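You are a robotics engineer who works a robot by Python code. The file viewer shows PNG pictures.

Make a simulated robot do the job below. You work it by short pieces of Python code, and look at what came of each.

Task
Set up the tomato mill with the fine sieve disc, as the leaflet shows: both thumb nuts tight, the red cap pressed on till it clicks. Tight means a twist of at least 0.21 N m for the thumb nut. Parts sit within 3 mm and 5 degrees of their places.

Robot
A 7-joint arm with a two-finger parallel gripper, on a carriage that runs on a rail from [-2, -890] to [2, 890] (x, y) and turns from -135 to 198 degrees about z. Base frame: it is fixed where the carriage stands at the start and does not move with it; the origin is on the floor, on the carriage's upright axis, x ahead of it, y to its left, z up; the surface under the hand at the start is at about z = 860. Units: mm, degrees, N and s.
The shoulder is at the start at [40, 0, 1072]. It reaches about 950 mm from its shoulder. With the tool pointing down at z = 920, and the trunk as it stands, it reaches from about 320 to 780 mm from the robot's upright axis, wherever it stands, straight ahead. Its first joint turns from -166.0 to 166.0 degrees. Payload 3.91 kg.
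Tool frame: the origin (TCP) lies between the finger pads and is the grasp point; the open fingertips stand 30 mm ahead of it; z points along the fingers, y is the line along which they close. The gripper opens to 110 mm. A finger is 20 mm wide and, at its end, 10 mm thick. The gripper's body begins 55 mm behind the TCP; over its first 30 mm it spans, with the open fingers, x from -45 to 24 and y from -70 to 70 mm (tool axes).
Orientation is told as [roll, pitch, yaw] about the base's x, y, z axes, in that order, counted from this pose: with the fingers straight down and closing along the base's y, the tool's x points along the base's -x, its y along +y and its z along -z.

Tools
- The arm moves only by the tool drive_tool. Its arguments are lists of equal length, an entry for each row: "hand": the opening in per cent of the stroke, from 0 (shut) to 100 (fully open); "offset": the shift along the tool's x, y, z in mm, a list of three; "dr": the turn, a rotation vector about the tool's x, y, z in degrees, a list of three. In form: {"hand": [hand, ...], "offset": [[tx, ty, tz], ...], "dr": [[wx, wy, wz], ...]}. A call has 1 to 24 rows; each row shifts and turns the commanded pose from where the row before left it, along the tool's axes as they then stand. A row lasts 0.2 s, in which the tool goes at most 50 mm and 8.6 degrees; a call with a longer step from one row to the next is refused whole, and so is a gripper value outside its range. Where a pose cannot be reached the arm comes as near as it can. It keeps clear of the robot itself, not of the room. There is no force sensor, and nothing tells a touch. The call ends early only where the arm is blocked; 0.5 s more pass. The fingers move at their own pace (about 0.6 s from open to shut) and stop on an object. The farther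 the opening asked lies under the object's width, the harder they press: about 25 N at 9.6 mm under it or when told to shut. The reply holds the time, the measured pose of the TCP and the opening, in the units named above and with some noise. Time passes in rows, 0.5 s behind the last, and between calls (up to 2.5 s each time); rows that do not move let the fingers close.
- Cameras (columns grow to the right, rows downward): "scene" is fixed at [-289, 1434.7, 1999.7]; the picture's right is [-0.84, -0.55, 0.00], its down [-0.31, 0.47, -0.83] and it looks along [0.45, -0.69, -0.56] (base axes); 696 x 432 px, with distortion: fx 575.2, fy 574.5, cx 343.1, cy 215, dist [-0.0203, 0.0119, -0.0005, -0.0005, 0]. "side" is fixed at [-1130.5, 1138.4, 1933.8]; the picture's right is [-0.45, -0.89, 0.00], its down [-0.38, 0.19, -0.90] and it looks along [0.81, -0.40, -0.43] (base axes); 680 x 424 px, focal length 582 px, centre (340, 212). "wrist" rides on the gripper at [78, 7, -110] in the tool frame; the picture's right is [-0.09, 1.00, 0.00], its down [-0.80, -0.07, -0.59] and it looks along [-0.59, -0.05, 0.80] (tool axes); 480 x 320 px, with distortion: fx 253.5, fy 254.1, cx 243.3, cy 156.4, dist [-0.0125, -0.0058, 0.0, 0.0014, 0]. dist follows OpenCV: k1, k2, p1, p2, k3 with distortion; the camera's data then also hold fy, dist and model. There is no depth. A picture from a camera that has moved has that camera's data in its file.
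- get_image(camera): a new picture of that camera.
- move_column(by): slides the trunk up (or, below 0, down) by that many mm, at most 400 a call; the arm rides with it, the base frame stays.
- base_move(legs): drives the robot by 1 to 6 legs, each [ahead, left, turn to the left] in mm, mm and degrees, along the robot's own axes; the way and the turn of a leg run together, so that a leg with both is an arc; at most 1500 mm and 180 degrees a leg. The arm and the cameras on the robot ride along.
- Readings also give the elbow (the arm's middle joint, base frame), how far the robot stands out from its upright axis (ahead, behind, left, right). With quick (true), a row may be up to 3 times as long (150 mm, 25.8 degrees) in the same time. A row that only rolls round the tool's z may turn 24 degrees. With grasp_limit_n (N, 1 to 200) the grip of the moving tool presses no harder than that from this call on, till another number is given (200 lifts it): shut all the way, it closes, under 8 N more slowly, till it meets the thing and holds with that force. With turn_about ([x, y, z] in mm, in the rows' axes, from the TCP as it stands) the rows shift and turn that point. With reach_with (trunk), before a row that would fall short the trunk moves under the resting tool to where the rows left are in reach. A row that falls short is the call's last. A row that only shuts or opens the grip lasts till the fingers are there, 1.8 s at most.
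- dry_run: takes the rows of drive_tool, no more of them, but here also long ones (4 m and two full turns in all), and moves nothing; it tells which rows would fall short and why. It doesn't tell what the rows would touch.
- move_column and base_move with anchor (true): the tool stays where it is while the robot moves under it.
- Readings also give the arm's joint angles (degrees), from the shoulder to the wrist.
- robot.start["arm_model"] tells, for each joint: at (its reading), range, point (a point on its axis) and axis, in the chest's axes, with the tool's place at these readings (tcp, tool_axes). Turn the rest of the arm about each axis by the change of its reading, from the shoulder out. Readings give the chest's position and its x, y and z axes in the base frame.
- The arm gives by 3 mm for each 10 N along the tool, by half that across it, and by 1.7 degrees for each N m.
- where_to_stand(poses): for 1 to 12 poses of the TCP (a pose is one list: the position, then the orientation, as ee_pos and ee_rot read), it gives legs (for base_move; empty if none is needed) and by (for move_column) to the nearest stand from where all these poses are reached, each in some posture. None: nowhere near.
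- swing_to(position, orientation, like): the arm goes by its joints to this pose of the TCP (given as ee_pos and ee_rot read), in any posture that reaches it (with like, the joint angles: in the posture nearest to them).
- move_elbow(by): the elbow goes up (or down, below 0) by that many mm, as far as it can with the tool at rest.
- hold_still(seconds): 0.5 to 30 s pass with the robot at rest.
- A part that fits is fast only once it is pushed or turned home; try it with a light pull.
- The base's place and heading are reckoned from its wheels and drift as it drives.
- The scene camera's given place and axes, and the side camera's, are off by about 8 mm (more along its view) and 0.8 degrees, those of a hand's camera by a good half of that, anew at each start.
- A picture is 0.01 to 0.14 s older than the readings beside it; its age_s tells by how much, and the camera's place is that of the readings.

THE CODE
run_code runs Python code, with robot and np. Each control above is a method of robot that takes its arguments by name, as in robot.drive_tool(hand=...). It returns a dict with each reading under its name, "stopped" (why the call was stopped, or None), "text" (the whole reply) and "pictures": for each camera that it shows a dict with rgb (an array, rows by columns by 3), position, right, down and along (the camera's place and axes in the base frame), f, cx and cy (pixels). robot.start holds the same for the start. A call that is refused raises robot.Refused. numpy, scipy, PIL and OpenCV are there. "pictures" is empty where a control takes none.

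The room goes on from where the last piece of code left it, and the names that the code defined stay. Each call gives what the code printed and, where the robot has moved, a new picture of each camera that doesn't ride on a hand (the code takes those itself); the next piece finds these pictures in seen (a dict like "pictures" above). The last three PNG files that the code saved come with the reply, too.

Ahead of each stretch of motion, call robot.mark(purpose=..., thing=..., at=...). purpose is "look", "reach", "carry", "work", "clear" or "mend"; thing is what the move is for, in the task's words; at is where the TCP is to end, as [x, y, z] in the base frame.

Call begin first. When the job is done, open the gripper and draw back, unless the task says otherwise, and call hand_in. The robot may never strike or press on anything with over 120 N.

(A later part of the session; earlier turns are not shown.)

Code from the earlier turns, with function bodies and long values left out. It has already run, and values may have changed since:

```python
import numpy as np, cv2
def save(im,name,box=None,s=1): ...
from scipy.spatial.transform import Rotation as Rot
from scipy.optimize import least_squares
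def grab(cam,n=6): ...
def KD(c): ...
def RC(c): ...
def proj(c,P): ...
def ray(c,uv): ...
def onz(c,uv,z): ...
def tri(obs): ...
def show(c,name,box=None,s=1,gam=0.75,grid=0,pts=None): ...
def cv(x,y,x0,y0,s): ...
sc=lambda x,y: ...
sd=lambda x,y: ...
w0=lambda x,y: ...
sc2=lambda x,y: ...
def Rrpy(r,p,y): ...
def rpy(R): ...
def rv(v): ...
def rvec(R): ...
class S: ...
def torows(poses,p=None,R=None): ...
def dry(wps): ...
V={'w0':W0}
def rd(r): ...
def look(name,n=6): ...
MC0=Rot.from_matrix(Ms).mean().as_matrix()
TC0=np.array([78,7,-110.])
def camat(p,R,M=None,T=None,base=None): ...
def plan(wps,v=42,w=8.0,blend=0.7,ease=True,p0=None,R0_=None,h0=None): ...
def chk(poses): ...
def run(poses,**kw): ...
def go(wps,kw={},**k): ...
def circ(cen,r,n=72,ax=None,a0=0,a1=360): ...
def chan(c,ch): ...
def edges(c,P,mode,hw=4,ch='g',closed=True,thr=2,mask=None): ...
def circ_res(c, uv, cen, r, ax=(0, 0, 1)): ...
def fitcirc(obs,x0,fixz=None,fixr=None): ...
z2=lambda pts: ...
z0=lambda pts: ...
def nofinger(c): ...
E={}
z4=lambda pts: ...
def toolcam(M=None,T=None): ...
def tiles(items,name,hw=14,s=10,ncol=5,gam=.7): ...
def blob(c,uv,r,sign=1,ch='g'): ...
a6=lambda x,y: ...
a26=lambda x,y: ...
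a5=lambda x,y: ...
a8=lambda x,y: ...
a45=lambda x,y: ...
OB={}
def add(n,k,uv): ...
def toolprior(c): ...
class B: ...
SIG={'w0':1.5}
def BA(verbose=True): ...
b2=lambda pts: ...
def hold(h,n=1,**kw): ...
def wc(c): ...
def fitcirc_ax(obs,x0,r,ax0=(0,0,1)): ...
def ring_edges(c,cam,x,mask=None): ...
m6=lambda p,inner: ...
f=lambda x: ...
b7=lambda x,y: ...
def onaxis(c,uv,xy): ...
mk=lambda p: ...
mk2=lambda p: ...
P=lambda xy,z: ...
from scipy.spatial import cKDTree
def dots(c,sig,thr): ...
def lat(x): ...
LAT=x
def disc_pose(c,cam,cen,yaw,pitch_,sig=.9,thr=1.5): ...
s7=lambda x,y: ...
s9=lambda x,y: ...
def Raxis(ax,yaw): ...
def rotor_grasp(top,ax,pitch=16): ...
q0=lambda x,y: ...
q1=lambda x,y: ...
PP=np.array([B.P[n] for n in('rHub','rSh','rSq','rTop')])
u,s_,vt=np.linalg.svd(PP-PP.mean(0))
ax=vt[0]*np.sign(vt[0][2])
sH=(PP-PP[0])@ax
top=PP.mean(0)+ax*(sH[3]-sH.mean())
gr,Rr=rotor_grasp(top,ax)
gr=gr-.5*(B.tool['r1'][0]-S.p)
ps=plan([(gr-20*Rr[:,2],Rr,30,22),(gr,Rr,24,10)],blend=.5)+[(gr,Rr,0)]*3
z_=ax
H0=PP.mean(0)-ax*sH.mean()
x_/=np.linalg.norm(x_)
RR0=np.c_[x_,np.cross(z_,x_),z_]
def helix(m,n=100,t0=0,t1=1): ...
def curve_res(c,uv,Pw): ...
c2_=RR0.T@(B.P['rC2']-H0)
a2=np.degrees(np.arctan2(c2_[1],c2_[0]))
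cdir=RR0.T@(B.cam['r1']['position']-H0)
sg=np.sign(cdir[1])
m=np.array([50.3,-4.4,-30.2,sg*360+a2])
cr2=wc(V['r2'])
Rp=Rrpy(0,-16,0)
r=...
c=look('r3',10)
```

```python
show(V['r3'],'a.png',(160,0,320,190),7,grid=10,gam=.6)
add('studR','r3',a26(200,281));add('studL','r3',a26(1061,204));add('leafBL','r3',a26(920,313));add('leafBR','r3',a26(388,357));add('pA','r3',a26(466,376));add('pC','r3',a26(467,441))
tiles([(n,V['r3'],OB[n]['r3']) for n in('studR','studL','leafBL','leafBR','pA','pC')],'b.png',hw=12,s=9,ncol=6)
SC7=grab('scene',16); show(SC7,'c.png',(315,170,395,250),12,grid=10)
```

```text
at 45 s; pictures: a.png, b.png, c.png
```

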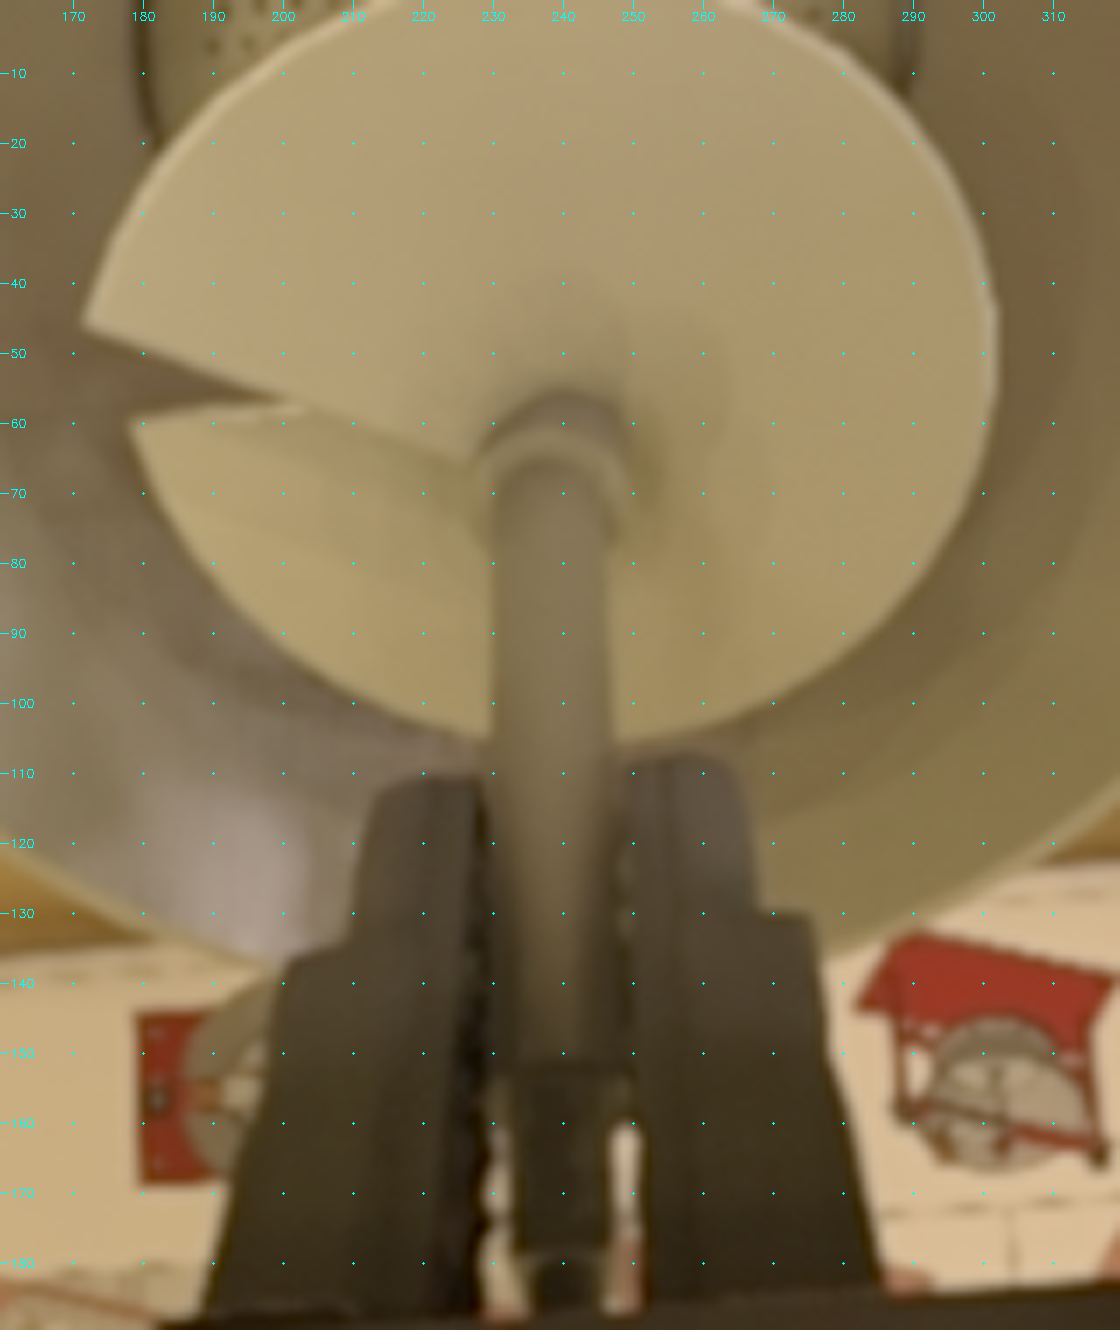

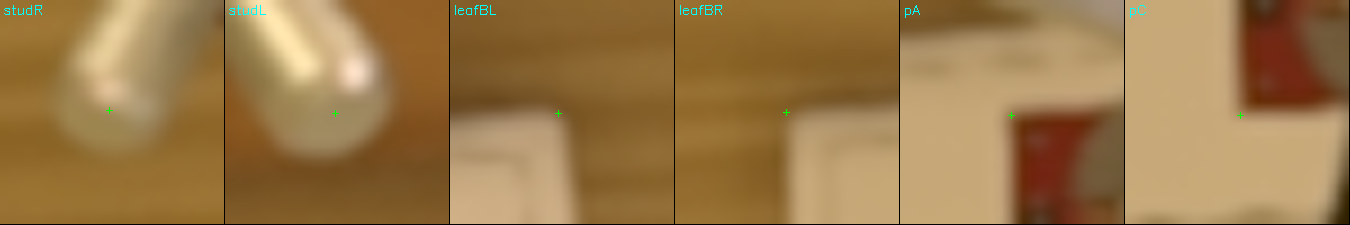

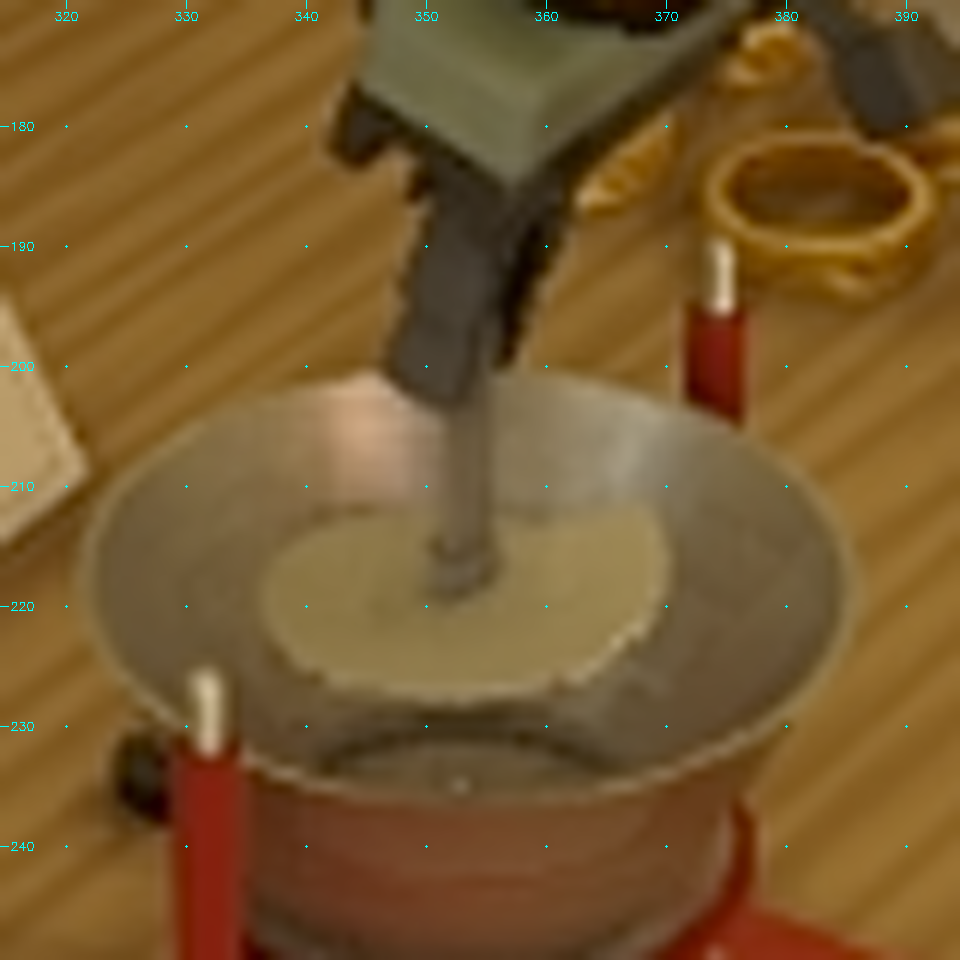

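```python
OB['studR']['r3']+=[-.3,.5]; OB['studL']['r3']+=[-1.4,.7]
BA(False); c3=B.cam['r3']; print(B.tool['r3'][0],B.P['studR'],B.P['studL'])
q3=lambda x,y:cv(x,y,160,0,7)
def xf(x,H,R): return H+x[:3],rv(x[3:6])@R
p2,R2=toolprior(V['r2']); cr2=wc(V['r2']); p3,R3=B.tool['r3']
H3=p3+R3@(R2.T@(H0-p2)); RR3=R3@R2.T@RR0
E['r3','hx']=edges(c3,helix(m,120,.01,.99)@RR3.T+H3,'-',hw=8,ch='g',closed=False,thr=4,mask=lambda p:not(226<p[0]<252 and p[1]>90) and p[1]>7)
E['r2','hx']=edges(cr2,helix(m,120,.01,.99)@RR0.T+H0,'-',hw=8,ch='g',closed=False,thr=4,mask=lambda p:not(226<p[0]<252 and p[1]>90) and p[1]>7)
cams={'r0':B.cam['r0'],'r1':B.cam['r1'],'r2':cr2,'r3':c3}
pts={'r0':{k:OB[n]['r0'] for k,n in dict(c1='rC1',c2='rC2',hub='rHub',sh='rSh',sq='rSq',top='rTop').items()},
     'r1':{k:OB[n]['r1'] for k,n in dict(c1='rC1',c2='rC2',sq='rSq',top='rTop').items()},
     'r2':dict(c1=q1(189,277),c2=q1(229,366)),'r3':dict(c1=q3(80,324),c2=q3(127,420))}
# near edges (toward the camera): hub top edge r=8, shoulder edge r=6, square top edge r=4
near={'r1':dict(hub=q1(595,255),sh=q1(620,609),sq=q1(622,709)),'r2':dict(hub=q1(590,363),sh=q1(600,902),sq=q1(602,1073)),'r3':dict(hub=q3(553,427),sq=q3(560,1250))}
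def fr(x,det=False):
    mm=x[:4]; sh,sq,tp,rh=x[4:8]; r=[]
    poses={'r0':xf(x[8:14],H0,RR0),'r1':xf(x[8:14],H0,RR0),'r2':xf(x[14:20],H0,RR0),'r3':xf(x[20:26],H3,RR3)}
    hx=helix(mm,400); Pm=dict(c1=hx[0],c2=hx[-1],hub=[0,0,0],sh=[0,0,sh],sq=[0,0,sq],top=[0,0,tp])
    for k,c in cams.items():
        H,R=poses[k]; e=curve_res(c,E[k,'hx'],hx@R.T+H); r.append(e/.3/2)
        e2=np.array([proj(c,R@Pm[n]+H)[0]-uv for n,uv in pts[k].items()]); r.append(e2.ravel()/.5)
        e3=[]
        if k in near:
            d=R.T@(c['position']-H); d[2]=0; d/=np.linalg.norm(d)
            e3=np.array([proj(c,R@(np.array(Pm[n])+d*dict(hub=rh,sh=6,sq=4)[n])+H)[0]-uv for n,uv in near[k].items()]); r.append(e3.ravel()/.6)
        if det: print(k,len(e),'%.2f'%e.std(),np.round(e2,1).tolist(),np.round(e3,1).tolist())
    return np.concatenate(r) if not det else poses
x0=np.r_[m,81.9,97.2,106,8.5,np.zeros(18)]
s=least_squares(fr,x0,loss='soft_l1',f_scale=1); poses=fr(s.x,True); sd_=np.sqrt(np.diag(np.linalg.inv(s.jac.T@s.jac)))
print(s.x[:8],sd_[:8]); print(sd_[20:])
ROT=s.x[:8].copy()
for k,(p,R) in dict(r2=(p2,R2),r3=(p3,R3)).items():
    H,Q=poses[k]; print(k,'hub in tool',R.T@(H-p),'axis in tool',np.round(R.T@Q[:,2],4).tolist(),'hub',H,'axis',np.round(Q[:,2],4).tolist(),'x',Q[:,0])
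mkb=lambda p:p[1]<125 and p[1]>5 and not(55<p[1]<70 and p[0]<120)
for k,cam in(('r3',c3),('d4',B.cam['d4']),('d2',wc(V['d2']))):
    ei=edges(cam,circ([454,240,1044.5],92,200),'+',hw=5,ch='g',thr=2.5,mask=(lambda p:p[1]<125) if k!='d2' else mk); print(k,'rim inner',len(ei),fitcirc([(cam,ei)],[454,240,1044,92],fixr=92.3))
print('disc d4',disc_pose(V['d4'],B.cam['d4'],[454,240,956],LAT[2],5.0))
```

```text
mount [-0.21  0.11 -0.41  0.27  2.2  -3.9   8.99 -0.66] sd [0.09 0.08 0.08 0.51 0.31 0.93 0.19 0.69]
[ 448.35  241.67 1134.23] [ 452.55  124.56 1081.15] [ 452.41  353.69 1082.41]
r0 73 0.15 [[0.3, -0.2], [0.6, 0.8], [-0.8, 0.7], [-0.3, -0.2], [0.3, 0.3], [-0.2, 0.1]] []
r1 59 0.11 [[0.1, 0.0], [0.1, -0.1], [-0.1, 0.1], [-0.1, 0.1]] [[-1.4, -0.6], [-0.9, -0.3], [0.1, -0.1]]
r2 81 0.10 [[0.3, 0.4], [0.2, -0.5]] [[-0.5, 0.5], [-0.3, 0.6], [-0.0, -0.6]]
r3 81 0.10 [[0.6, -0.1], [0.2, 0.1]] [[-1.0, 0.0], [0.3, 0.1]]
[  50.11   -1.91  -26.62 -330.93   83.44   99.51  108.01    8.93] [0.16 2.51 2.56 0.71 2.53 2.5  2.52 1.47]
[0.31 0.1  2.49 0.15 0.29 0.54]
r2 hub in tool [16.7  -0.09 78.5 ] axis in tool [-0.2531, -0.0021, -0.9674] hub [621.34 638.13 888.22] axis [-0.1697, 0.3068, 0.9365] x [-0.08 -0.95  0.3 ]
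r3 hub in tool [16.73  0.04 78.25] axis in tool [-0.2546, -0.0038, -0.967] hub [ 453.83  241.55 1054.39] axis [-0.0217, -0.0018, 0.9998] x [-0.48 -0.88 -0.01]
r3 rim inner 63 (array([ 453.44,  240.08, 1044.77,   92.3 ]), np.float64(0.6228151596780827))
d4 rim inner 53 (array([ 453.88,  239.74, 1044.33,   92.3 ]), np.float64(0.10856696454567094))
d2 rim inner 34 (array([ 451.12,  238.46, 1044.49,   92.3 ]), np.float64(0.13796058632919395))
disc d4 (array([454.81, 240.11, 957.49,  89.86,   0.04,  -0.63]), np.int64(264), np.float64(0.10858419087959997))
at 45 s; pictures: none, as the robot has not moved
```

```python
print(toolprior(V['r3'])[0],V['r3']['position']-RC(V['r3']).T@MC0@TC0)
c1=wc(V['d1']); x=disc_pose(V['d1'],c1,toolprior(V['d1'])[0]+[0,0,-35],LAT[2],5.0,1.1,2)[0]; print(x)
t5=lambda a,b:cv(a,b,120,0,5)
print('hub top',onaxis(c1,t5(601,584),x[:2]-[7.2,0])[2]-x[2],'pin top',onaxis(c1,t5(596,700),x[:2])[2]-x[2])
c4=B.cam['d4']; uvp=proj(c4,[452.3,239.6,985])[0]+[1.2,1.3]; print('pin top d4',onz(c4,uvp,983))
for k,cam,mm_ in(('d4',c4,lambda p:p[1]>25 and p[1]<85),('r3',c3,lambda p:p[1]<16)):
    e=edges(cam,circ([454.5,240,958],53.5,240),'valley',hw=3,thr=2,mask=mm_); print(k,len(e),fitcirc([(cam,e)],[454,240,958,53.5],fixz=958),e[:,0].min(),e[:,0].max())
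uv=dots(V['r3'],.9,1.5); uv=uv[(uv[:,1]<9)&(uv[:,0]>185)&(uv[:,0]<285)]; Pq=onz(c3,uv,957.5)[:,:2]
L=lat([454.8,240.1,89.86,5.0]); d,j=cKDTree(L).query(Pq); print(np.c_[uv,Pq-L[j],np.hypot(*(L[j]-[454.8,240.1]).T)])
```

```text
[ 449.82  241.06 1135.  ] [ 448.67  242.09 1135.01]
[387.83 454.93 859.2   89.88   0.13  -0.26]
hub top 10.577472679707967 pin top 25.5620376724047
pin top d4 [454.28 240.59 983.  ]
d4 95 (array([454.54, 240.34, 958.  ,  54.3 ]), np.float64(0.21931216656031172)) 191.120979451021 292.93027197191475
r3 18 (array([452.19, 240.43, 958.  ,  53.71]), np.float64(0.7135641220438602)) 179.65167230839265 290.8779514513296
[[205.2    2.03  -2.22   0.52  30.41]
 [215.01   2.15  -1.15  -0.19  21.79]
 [264.14   2.2   -0.67  -0.77  31.22]
 [275.15   2.15   0.33  -0.2   40.93]
 [211.04   4.25   0.3    0.69  25.98]
 [199.67   4.63  -0.49  -0.23  35.  ]
 [209.15   5.25   1.    -1.28  25.98]
 [269.56   5.31  -1.68   1.91  32.79]
 [279.1    4.78  -1.25   1.16  42.72]
 [189.96   6.19  -0.1    0.15  44.44]
 [195.24   6.04   0.3    0.24  39.69]
 [207.4    6.3    1.76   1.86  30.41]
 [205.3    7.26   2.4   -0.34  30.41]
 [272.93   7.19   0.36   0.19  37.75]
 [195.67   7.59   1.72   0.33  39.69]
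 [283.12   7.87   1.98   0.15  47.7 ]]
at 45 s; pictures: none, as the robot has not moved
```

```python
H3f,Q3=poses['r3']; p3,R3=B.tool['r3']
k=np.cross(Q3[:,2],[0,0,1]); dR=Rot.from_rotvec(k).as_matrix()
Rq=dR@S.R; cmd3=S.p.copy()
def rot_tcp(xy,z): return P(xy,z)+dR@(p3-H3f)+(cmd3-p3)
PIN=np.array([454.5,240.4]); print(rot_tcp(PIN,998),rpy(Rq))
robot.mark(purpose='carry',thing='paddle',at=rot_tcp(PIN,989).tolist())
r=go([(rot_tcp(PIN,1014),Rq,0,16),(rot_tcp(PIN,997),Rq,0,4.5)],blend=.5)
c=look('r4',8); c['loaded']=True; print(toolprior(c)[0]); show(c,'a.png',s=2.6,grid=40)
def shift(a,b,box):
    x0,y0,x1,y1=box; A=a['rgbf'].mean(2).astype(np.float32);Bq=b['rgbf'].mean(2).astype(np.float32)
    g=lambda I:np.hypot(cv2.Sobel(I,cv2.CV_32F,1,0),cv2.Sobel(I,cv2.CV_32F,0,1))
    t=g(A)[y0:y1,x0:x1]; m_=cv2.matchTemplate(g(Bq)[y0-8:y1+8,x0-8:x1+8],t,cv2.TM_CCOEFF_NORMED); j,i=np.unravel_index(m_.argmax(),m_.shape)
    if 0<i<16 and 0<j<16:
        return np.array([i-8+(m_[j,i+1]-m_[j,i-1])/2/(2*m_[j,i]-m_[j,i+1]-m_[j,i-1]),j-8+(m_[j+1,i]-m_[j-1,i])/2/(2*m_[j,i]-m_[j+1,i]-m_[j-1,i]),m_.max()])
    return np.array([i-8,j-8,m_.max()])
print(shift(V['r3'],c,(168,36,205,70)))
```

```text
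[ 452.8   239.29 1078.71] [ -0.11 -14.76   0.03]
8 rows, max step [13.4  0.4] every row is in reach
t 46.6 pos [452.9, 241.1, 1078.0] rot [-0.1, -14.8, -0.1] open 11.6 J [99.6, -34.8, 74.0, 118.9, 44.8, 63.7, -42.6] stop None
   cmd [ 452.8   239.29 1077.71] [ -0.11 -14.76   0.03] err [0.1  1.81 0.29] [ 0.01 -0.04 -0.13]
[ 452.85  240.87 1078.57]
[ 0.02 -0.1   0.97]
at 47 s; pictures: scene, side, a.png
```

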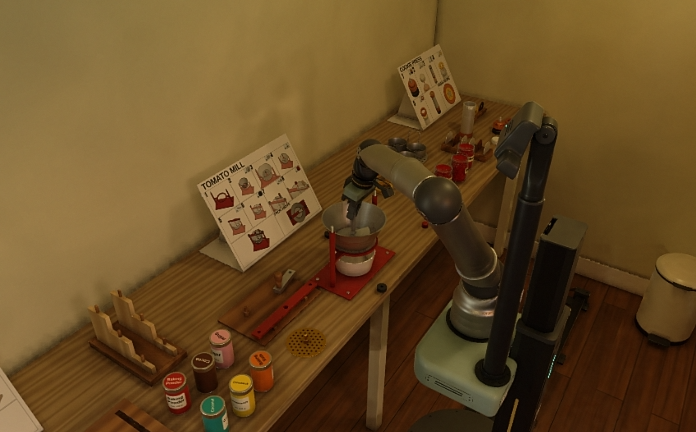

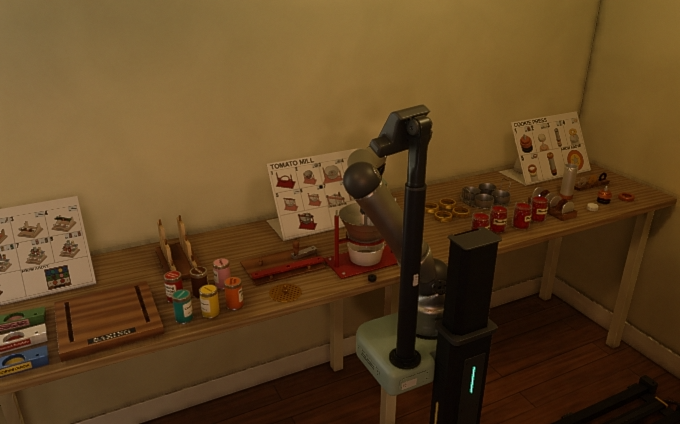

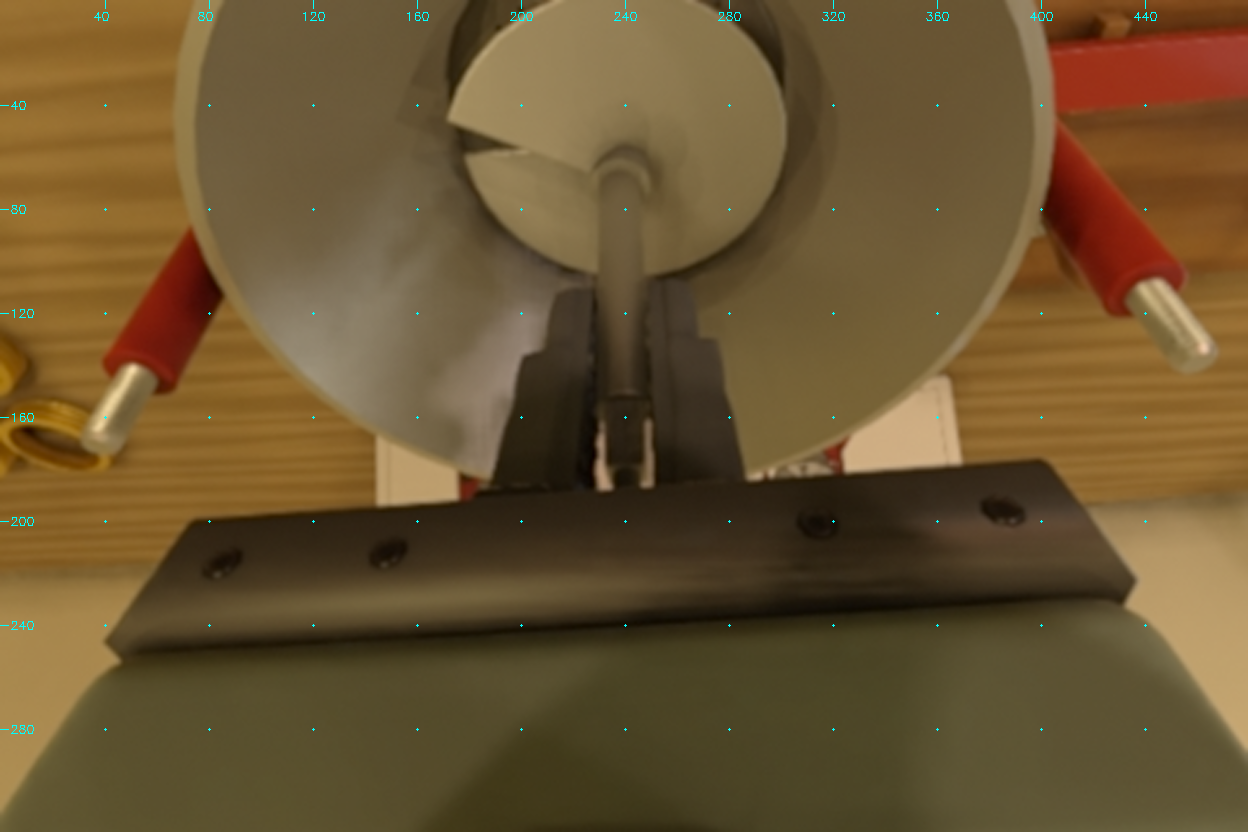

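```python
def post_edges(cam,xy,z0=1020,z1=1058,r=8,mask=None):
    # silhouette points of a post
    d=cam['position'][:2]-xy; D=np.linalg.norm(d); a0=np.arctan2(d[1],d[0]); out=[]
    for sg in(-1,1):
        a=a0+sg*np.arccos(r/D); q=xy+r*np.array([np.cos(a),np.sin(a)]); out.append(np.array([P(q,z) for z in np.linspace(z0,z1,14)]))
    return out
add('studR','r4',a26(102,441));add('studL','r4',a26(1196,358));add('leafBL','r4',a26(948,375))
tiles([(n,V['r4'],OB[n]['r4']) for n in('studR','studL','leafBL')],'b.png',hw=14,s=10,ncol=3)
SIG['r4']=.8; BA(False); c4_=B.cam['r4']; p4,R4=B.tool['r4']; print(p4,B.P['studR'],B.P['studL'],(B.P['studR']+B.P['studL'])/2)
hin=R3.T@(H3f-p3); ain=R3.T@Q3[:,2]; print('hub',p4+R4@hin,np.round(R4@ain,4).tolist())
ei=edges(c4_,circ([454,240,1044.5],92,200),'+',hw=4,ch='g',thr=2.5,mask=lambda p:p[1]<165); print('rim inner',len(ei),fitcirc([(c4_,ei)],[454,240,1044,92],fixr=92.3))
```

```text
mount [-0.21  0.1  -0.41  0.3   2.18 -3.92  8.99 -0.66] sd [0.09 0.08 0.08 0.51 0.31 0.92 0.19 0.68]
[ 452.57  239.93 1078.08] [ 452.61  124.68 1081.23] [ 452.33  353.76 1082.71] [ 452.47  239.22 1081.97]
hub [456.23 239.8  998.14] [0.0012, -0.0018, 1.0]
rim inner 70 (array([ 454.28,  239.7 , 1045.16,   92.3 ]), np.float64(0.9658750434583613))
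at 47 s; pictures: b.png
```

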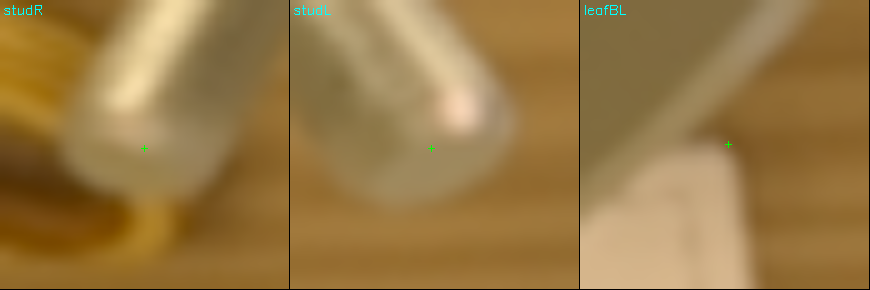

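```python
p0=S.p.copy()
robot.mark(purpose='carry',thing='paddle',at=(p0+[-3.7,-.5,-9.5]).tolist())
ps=[(p0+d,Rq,0) for d in np.array([[-1.2,0,-2],[-2,0,-4],[-3.2,-.4,-5.5],[-4.4,-.7,-6.5],[-4.4,-.7,-7.5],[-3.7,-.5,-8.7],[-3.7,-.5,-9.7]])]
r=run(ps)
c=look('r5',8); c['loaded']=True; print(toolprior(c)[0]); show(c,'a.png',s=2.6,grid=40); print(shift(V['r3'],c,(168,36,205,70)))
```

```text
t 48.3 pos [449.6, 237.8, 1070.5] rot [-0.1, -14.8, -0.1] open 11.6 J [99.6, -35.2, 74.3, 120.5, 45.8, 62.5, -43.8] stop None
   cmd [ 449.1   238.79 1068.01] [ -0.11 -14.76   0.03] err [ 0.5  -0.99  2.49] [ 0.01 -0.04 -0.13]
[ 449.62  238.21 1070.06]
[ 0.1  -0.11  0.96]
at 48 s; pictures: scene, side, a.png
```

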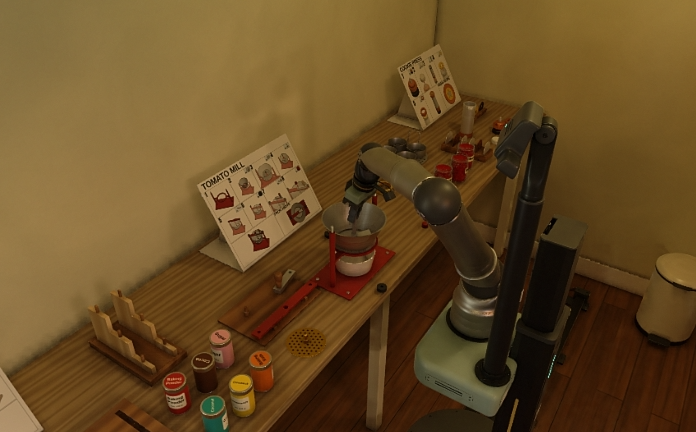

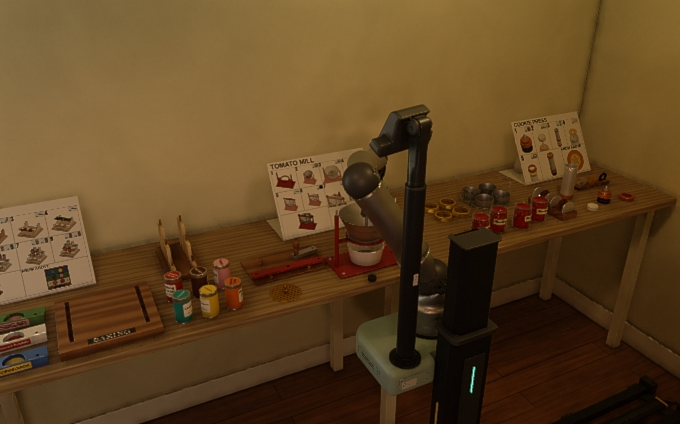

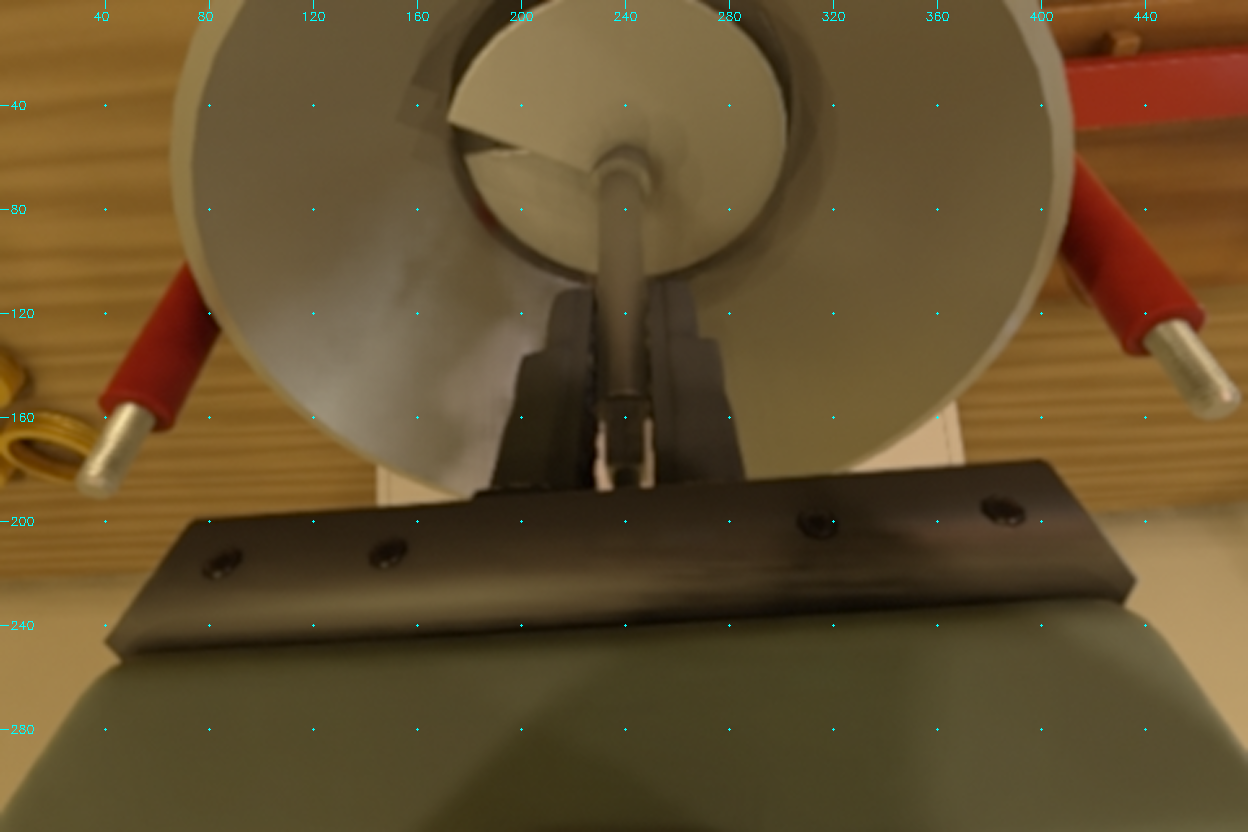

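```python
def track(a,uv,b,guess,hw=9,sr=8):
    A=a['rgbf'].astype(np.float32);Bq=b['rgbf'].astype(np.float32)
    t=cv2.getRectSubPix(A,(2*hw+1,2*hw+1),(float(uv[0]),float(uv[1]))); w_=cv2.getRectSubPix(Bq,(2*(hw+sr)+1,)*2,(float(guess[0]),float(guess[1])))
    m_=cv2.matchTemplate(w_,t,cv2.TM_CCOEFF_NORMED); j,i=np.unravel_index(m_.argmax(),m_.shape); i=min(max(i,1),2*sr-1); j=min(max(j,1),2*sr-1)
    return np.array(guess)+[i-sr+(m_[j,i+1]-m_[j,i-1])/2/(2*m_[j,i]-m_[j,i+1]-m_[j,i-1]),j-sr+(m_[j+1,i]-m_[j-1,i])/2/(2*m_[j,i]-m_[j+1,i]-m_[j-1,i])],m_.max()
c5_=wc(V['r5']); p5,R5=toolprior(V['r5'])
Pp=np.array([[*B.P['studR'][:2],1062],[*B.P['studL'][:2],1063]]); u4=proj(c4_,Pp); u5=np.array([track(V['r4'],a,V['r5'],b_,hw=11)[0] for a,b_ in zip(u4,proj(c5_,Pp))])
s=least_squares(lambda x:(proj(camat(x,R5,B.M,B.T),Pp)-u5).ravel(),p5); print(s.x,s.fun,'hub',s.x+R5@hin)
c5_=camat(s.x,R5,B.M,B.T,V['r5'])
ei=edges(c5_,circ([453,239.5,1045],92,200),'+',hw=4,ch='g',thr=2.5,mask=lambda p:p[1]<135); print('rim inner',len(ei),fitcirc([(c5_,ei)],[454,240,1044,92],fixr=92.3))
ei=edges(c4_,circ([454,239.5,1045],92,200),'+',hw=4,ch='g',thr=2.5,mask=lambda p:p[1]<125); print('before',len(ei),fitcirc([(c4_,ei)],[454,240,1044,92],fixr=92.3))
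```

```text
[ 449.34  239.06 1068.58] [-0.03 -0.41  0.03  0.37] hub [453.   238.73 988.64]
rim inner 53 (array([ 454.33,  239.8 , 1044.71,   92.3 ]), np.float64(0.152557713248931))
before 54 (array([ 454.15,  239.71, 1044.99,   92.3 ]), np.float64(0.14416274136799503))
at 48 s; pictures: none, as the robot has not moved
```

```python
def relpose(ka,cama,kb,Pw,hw=11):
    pb,Rb_=toolprior(V[kb]); cb=camat(pb,Rb_,B.M,B.T)
    ub=np.array([track(V[ka],a,V[kb],b_,hw=hw)[0] for a,b_ in zip(proj(cama,Pw),proj(cb,Pw))])
    s=least_squares(lambda x:(proj(camat(x,Rb_,B.M,B.T),Pw)-ub).ravel(),pb); return s.x,Rb_,camat(s.x,Rb_,B.M,B.T,V[kb]),s.fun
p0=S.p.copy()
r=run([(p0+d,Rq,0) for d in np.array([[0,.2,-1.5],[0,.4,-2.7],[0,.4,-3.5]])])
c=look('r6',8); c['loaded']=True; print(toolprior(c)[0]); print(shift(V['r3'],c,(168,36,205,70)))
p6,R6,c6_,f_=relpose('r5',c5_,'r6',Pp); print(p6,f_,'hub',p6+R6@hin)
show(c,'a.png',(150,0,330,130),6,grid=20,gam=.55)
```

```text
t 49.1 pos [449.5, 238.6, 1068.3] rot [-0.3, -14.9, -0.1] open 11.6 J [99.6, -35.1, 74.4, 120.7, 45.9, 62.1, -43.8] stop None
   cmd [ 449.1   239.19 1064.51] [ -0.11 -14.76   0.03] err [ 0.4  -0.59  3.79] [-0.19 -0.14 -0.18]
[ 448.81  238.98 1068.43]
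[ 0.12 -0.05  0.96]
[ 448.99  239.13 1067.68] [ 0.01  0.13 -0.01 -0.12] hub [452.89 238.76 987.75]
at 49 s; pictures: scene, side, a.png
```

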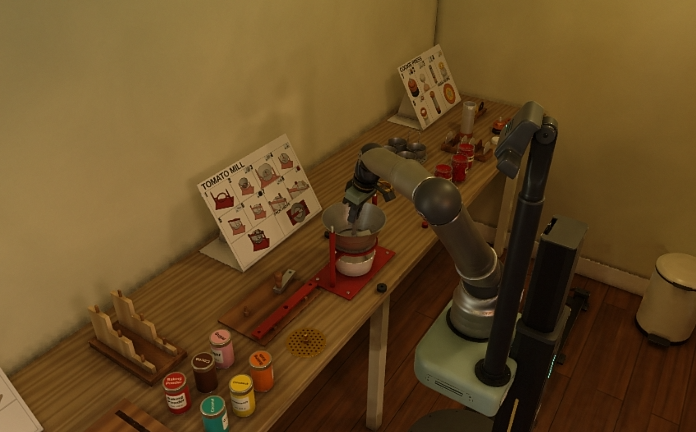

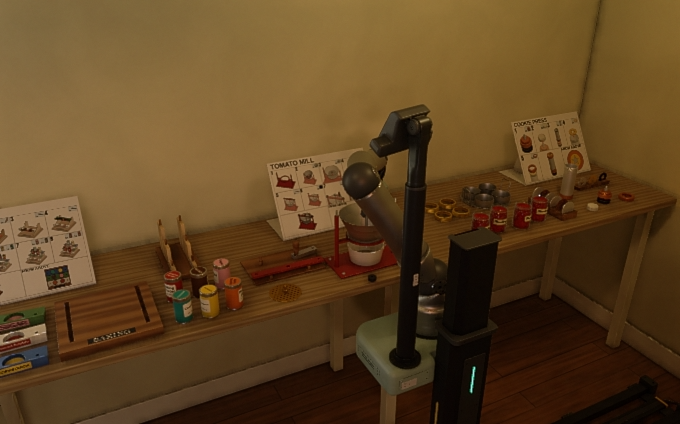

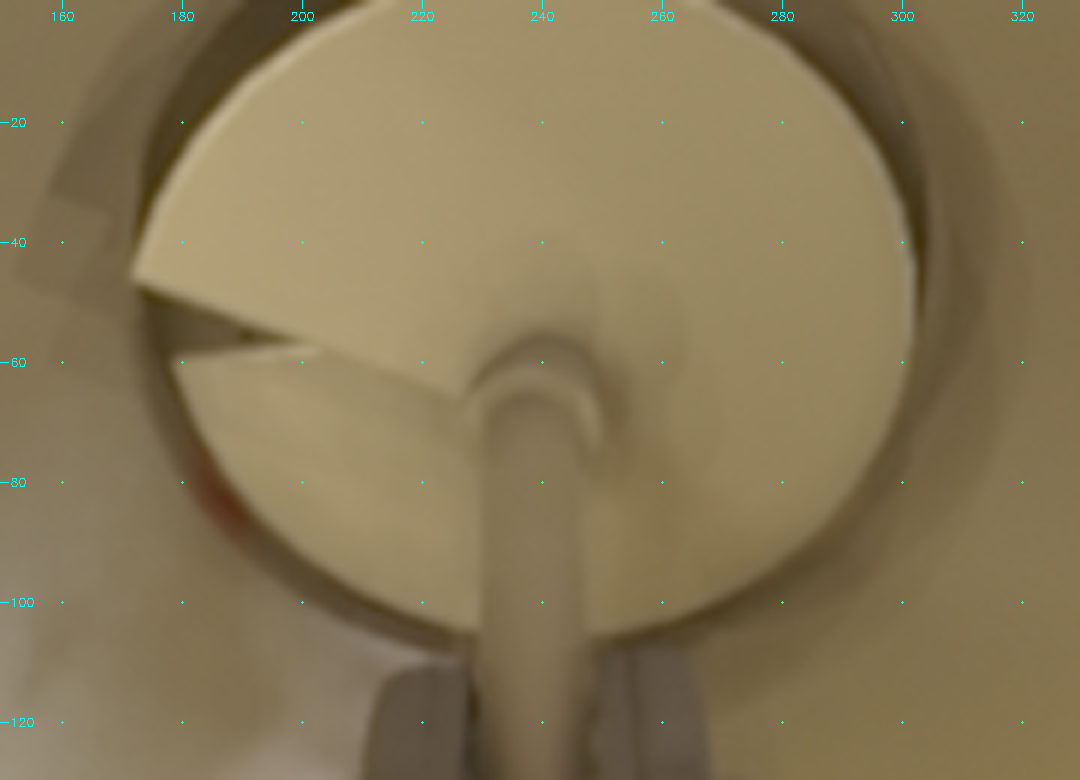

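```python
p0=S.p+[0,0,2.6]
robot.mark(purpose='clear',thing='paddle',at=[452,250,1160])
ps=[(p0,Rq,0),(p0,Rq,20),(p0,Rq,30)]+plan([(p0+[0,0,60],Rq,40,25),([452,250,1160],Rrpy(0,-6,8),48,35)],p0=p0,h0=30,blend=.5)
chk(ps); r=run(ps)
c=look('r7',10); show(c,'a.png',s=2.6,grid=40); show(c,'b.png',(170,10,290,130),9,grid=10,gam=.6)
```

```text
8 rows, max step [23.   5.7] every row is in reach
t 51.5 pos [454.3, 250.2, 1161.1] rot [-0.1, -5.8, 7.8] open 52.5 J [102.8, -31.6, 74.5, 102.7, 34.1, 82.6, -40.8] stop None
   cmd [ 452.  250. 1160.] [-0. -6.  8.] err [2.3 0.2 1.1] [-0.13  0.18 -0.21]
at 52 s; pictures: scene, side, a.png, b.png
```

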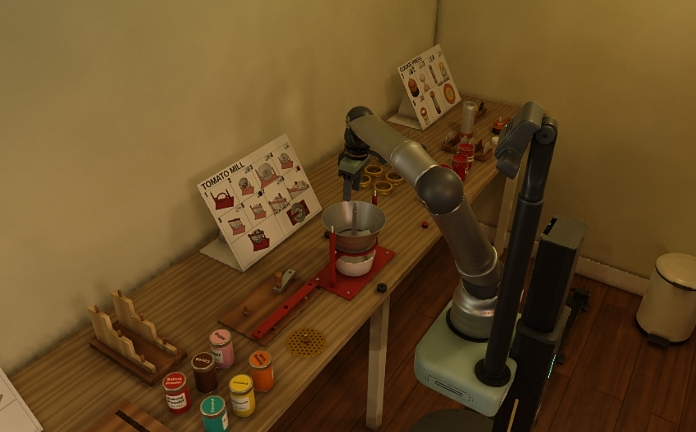

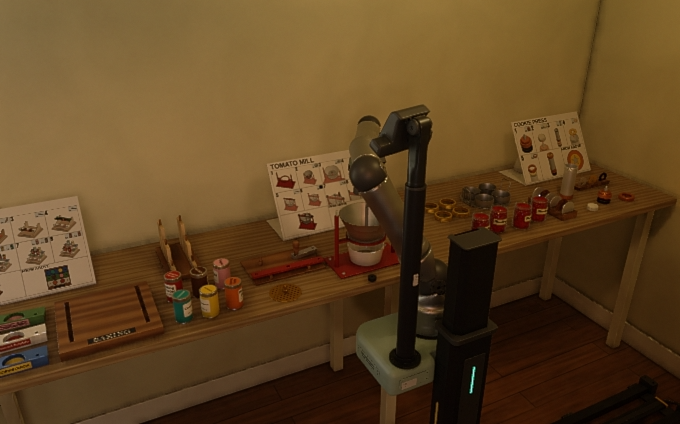

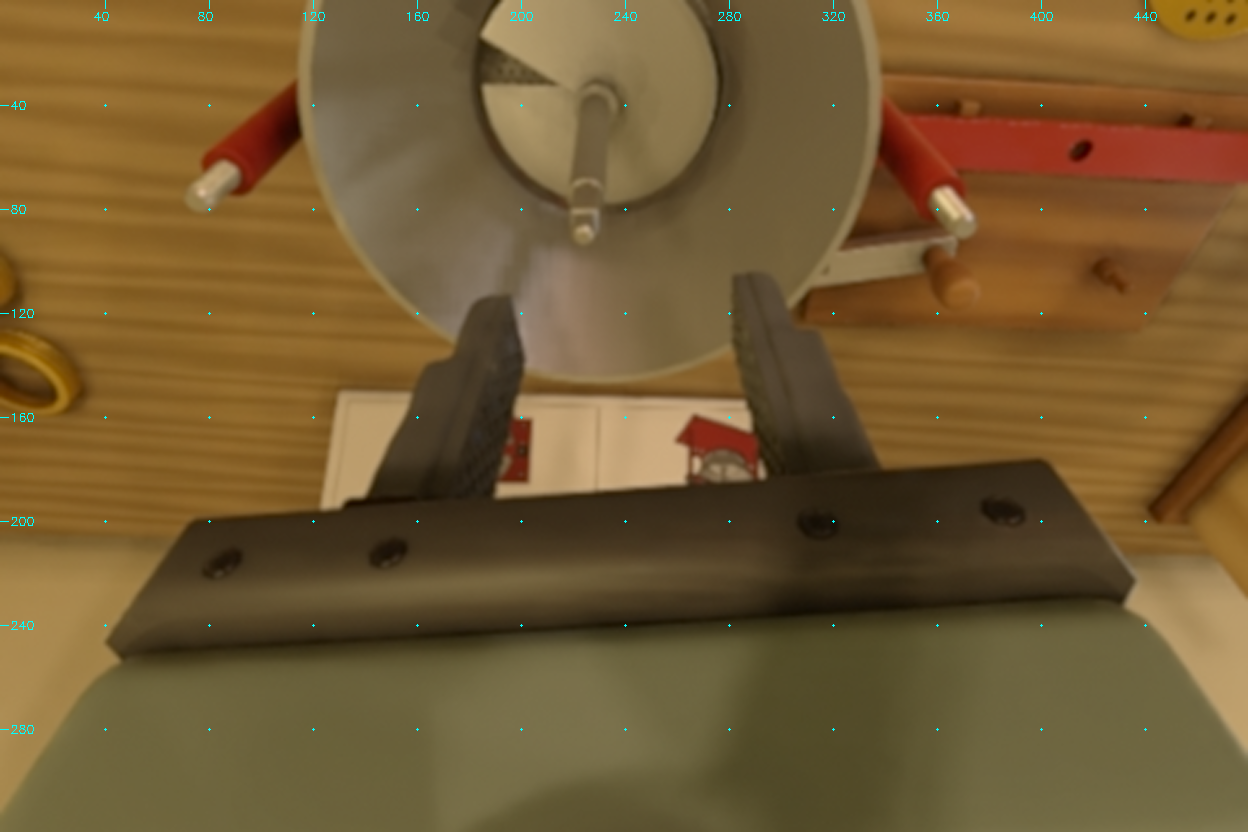

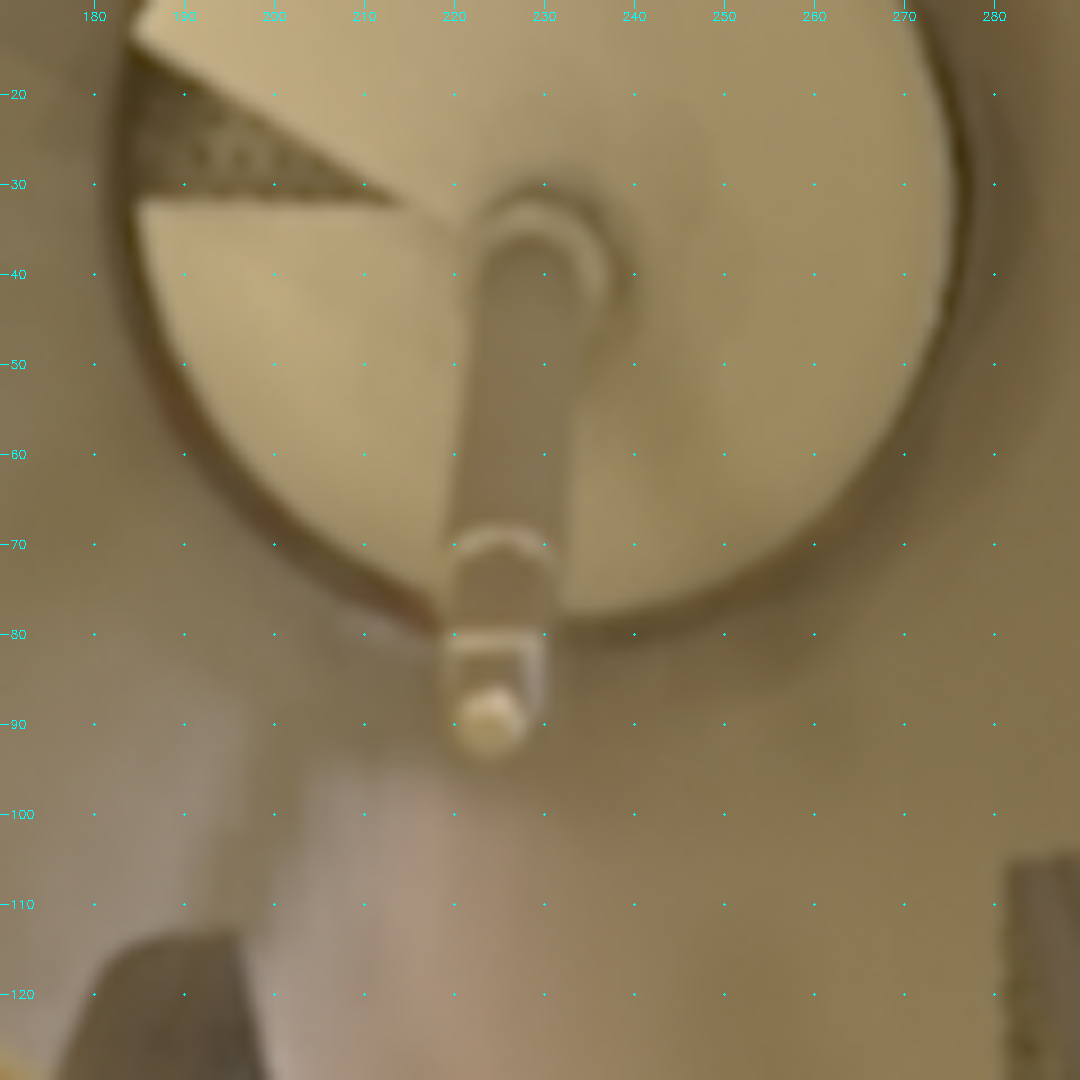

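```python
add('studR','r7',a26(198,200));add('studL','r7',a26(964,228));add('leafBR','r7',a26(338,391));add('pB','r7',a26(533,419));add('pD','r7',a26(530,483));add('brC','r7',blob(V['r7'],a26(1081,150),3.8,-1,'R'))
tiles([(n,V['r7'],OB[n]['r7']) for n in('studR','studL','leafBR','pB','pD','brC')],'b.png',hw=11,s=9,ncol=6)
BA(False); c7=B.cam['r7']; print(B.tool['r7'][0],B.P['studR'],B.P['studL'],(B.P['studR']+B.P['studL'])/2)
q7=lambda x,y:cv(x,y,170,10,9)
def rotor_pose(c,cam,H,R,mask,ptsd,neard={},fixz=None):
    hx=helix(ROT[:4],400); Pm=dict(c1=hx[0],c2=hx[-1],hub=[0,0,0],sh=[0,0,ROT[4]],sq=[0,0,ROT[5]],top=[0,0,ROT[6]])
    e=edges(cam,helix(ROT[:4],120,.01,.99)@R.T+H,'-',hw=4,ch='g',closed=False,thr=3,mask=mask)
    def f(x):
        h,q=xf(x,H,R); r=[curve_res(cam,e,hx@q.T+h)/.6]+[(proj(cam,q@Pm[n]+h)[0]-uv)/.5 for n,uv in ptsd.items()]
        if fixz: r.append([(h[2]-fixz)/.3])
        return np.concatenate(r)
    s=least_squares(f,np.zeros(6),loss='soft_l1'); h,q=xf(s.x,H,R); print('n',len(e),'rms',s.fun.std(),'hub',h,'axis',np.round(q[:,2],4).tolist(),'top',h+q[:,2]*ROT[6],'low edge at',np.degrees(np.arctan2(q[1,0],q[0,0]))+360+ROT[3]); return h,q
Hs,Qs=rotor_pose(V['r7'],c7,np.array([453,239,987.7]),dR@Q3,lambda p:not(216<p[0]<234 and p[1]>60),dict(c1=q7(129,38),c2=q7(134,203),sq=q7(493,683),top=q7(489,727)),fixz=987.7)
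print('square near edge',onz(c7,[q7(447,637),q7(543,637)],1087))
print([B.P[n] for n in('brR','brC','brL')])
ei=edges(c7,circ([454,239.5,1045],92,200),'+',hw=4,ch='g',thr=2.5,mask=lambda p:p[1]<115); print('rim',len(ei),fitcirc([(c7,ei)],[454,240,1044,92],fixr=92.3))
```

```text
mount [-0.21  0.1  -0.42  0.3   2.16 -3.94  8.99 -0.67] sd [0.08 0.08 0.08 0.5  0.3  0.92 0.18 0.69]
[ 453.01  250.17 1160.65] [ 452.49  124.68 1081.2 ] [ 452.4   353.85 1082.65] [ 452.44  239.27 1081.93]
n 76 rms 0.21802149152694006 hub [452.29 238.85 987.67] axis [0.0048, 0.0001, 1.0] top [ 452.81  238.86 1095.68] low edge at -89.14240031244498
square near edge [[ 449.07  235.04 1087.  ]
 [ 448.79  243.03 1087.  ]]
[array([497.3 , 404.36, 885.87]), array([497.37, 519.53, 885.15]), array([498.12, 634.59, 884.96])]
rim 61 (array([ 453.91,  239.85, 1044.03,   92.3 ]), np.float64(0.08607681929455846))
at 52 s; pictures: b.png
```

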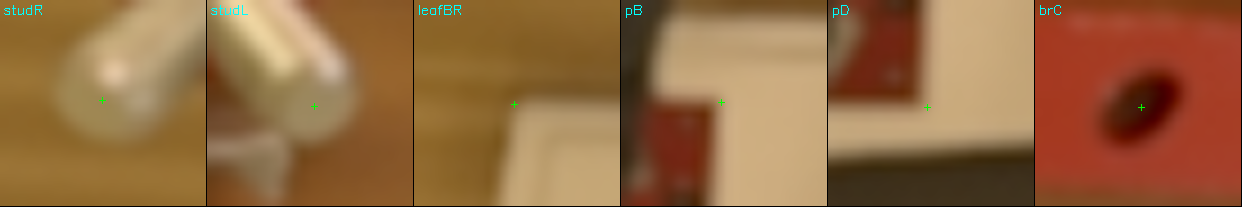

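```python
R90=Rrpy(0,0,89.8)
robot.mark(purpose='reach',thing='bridge',at=[497.5,519.5,905])
r=go([([485,440,1160],Rrpy(0,0,62),48,42),([497.5,516,1080],Rrpy(0,0,86),48,42),([497.5,519.5,960],R90,48,38)],blend=.6); print(r['elbow'])
c=look('b0',10); show(c,'a.png',s=2.6,grid=40)
```

```text
14 rows, max step [37.5  8. ] every row is in reach
t 54.9 pos [500.2, 518.1, 957.9] rot [0.0, -0.2, 89.5] open 52.5 J [108.5, -43.7, 118.8, 96.2, 41.7, 65.9, -90.9] stop None
   cmd [497.5 519.5 960. ] [ 0.   0.  89.8] err [ 2.7 -1.4 -2.1] [ 0.2 -0.  -0.3]
[159.6, 500.3, 1285.3]
at 55 s; pictures: scene, side, a.png
```

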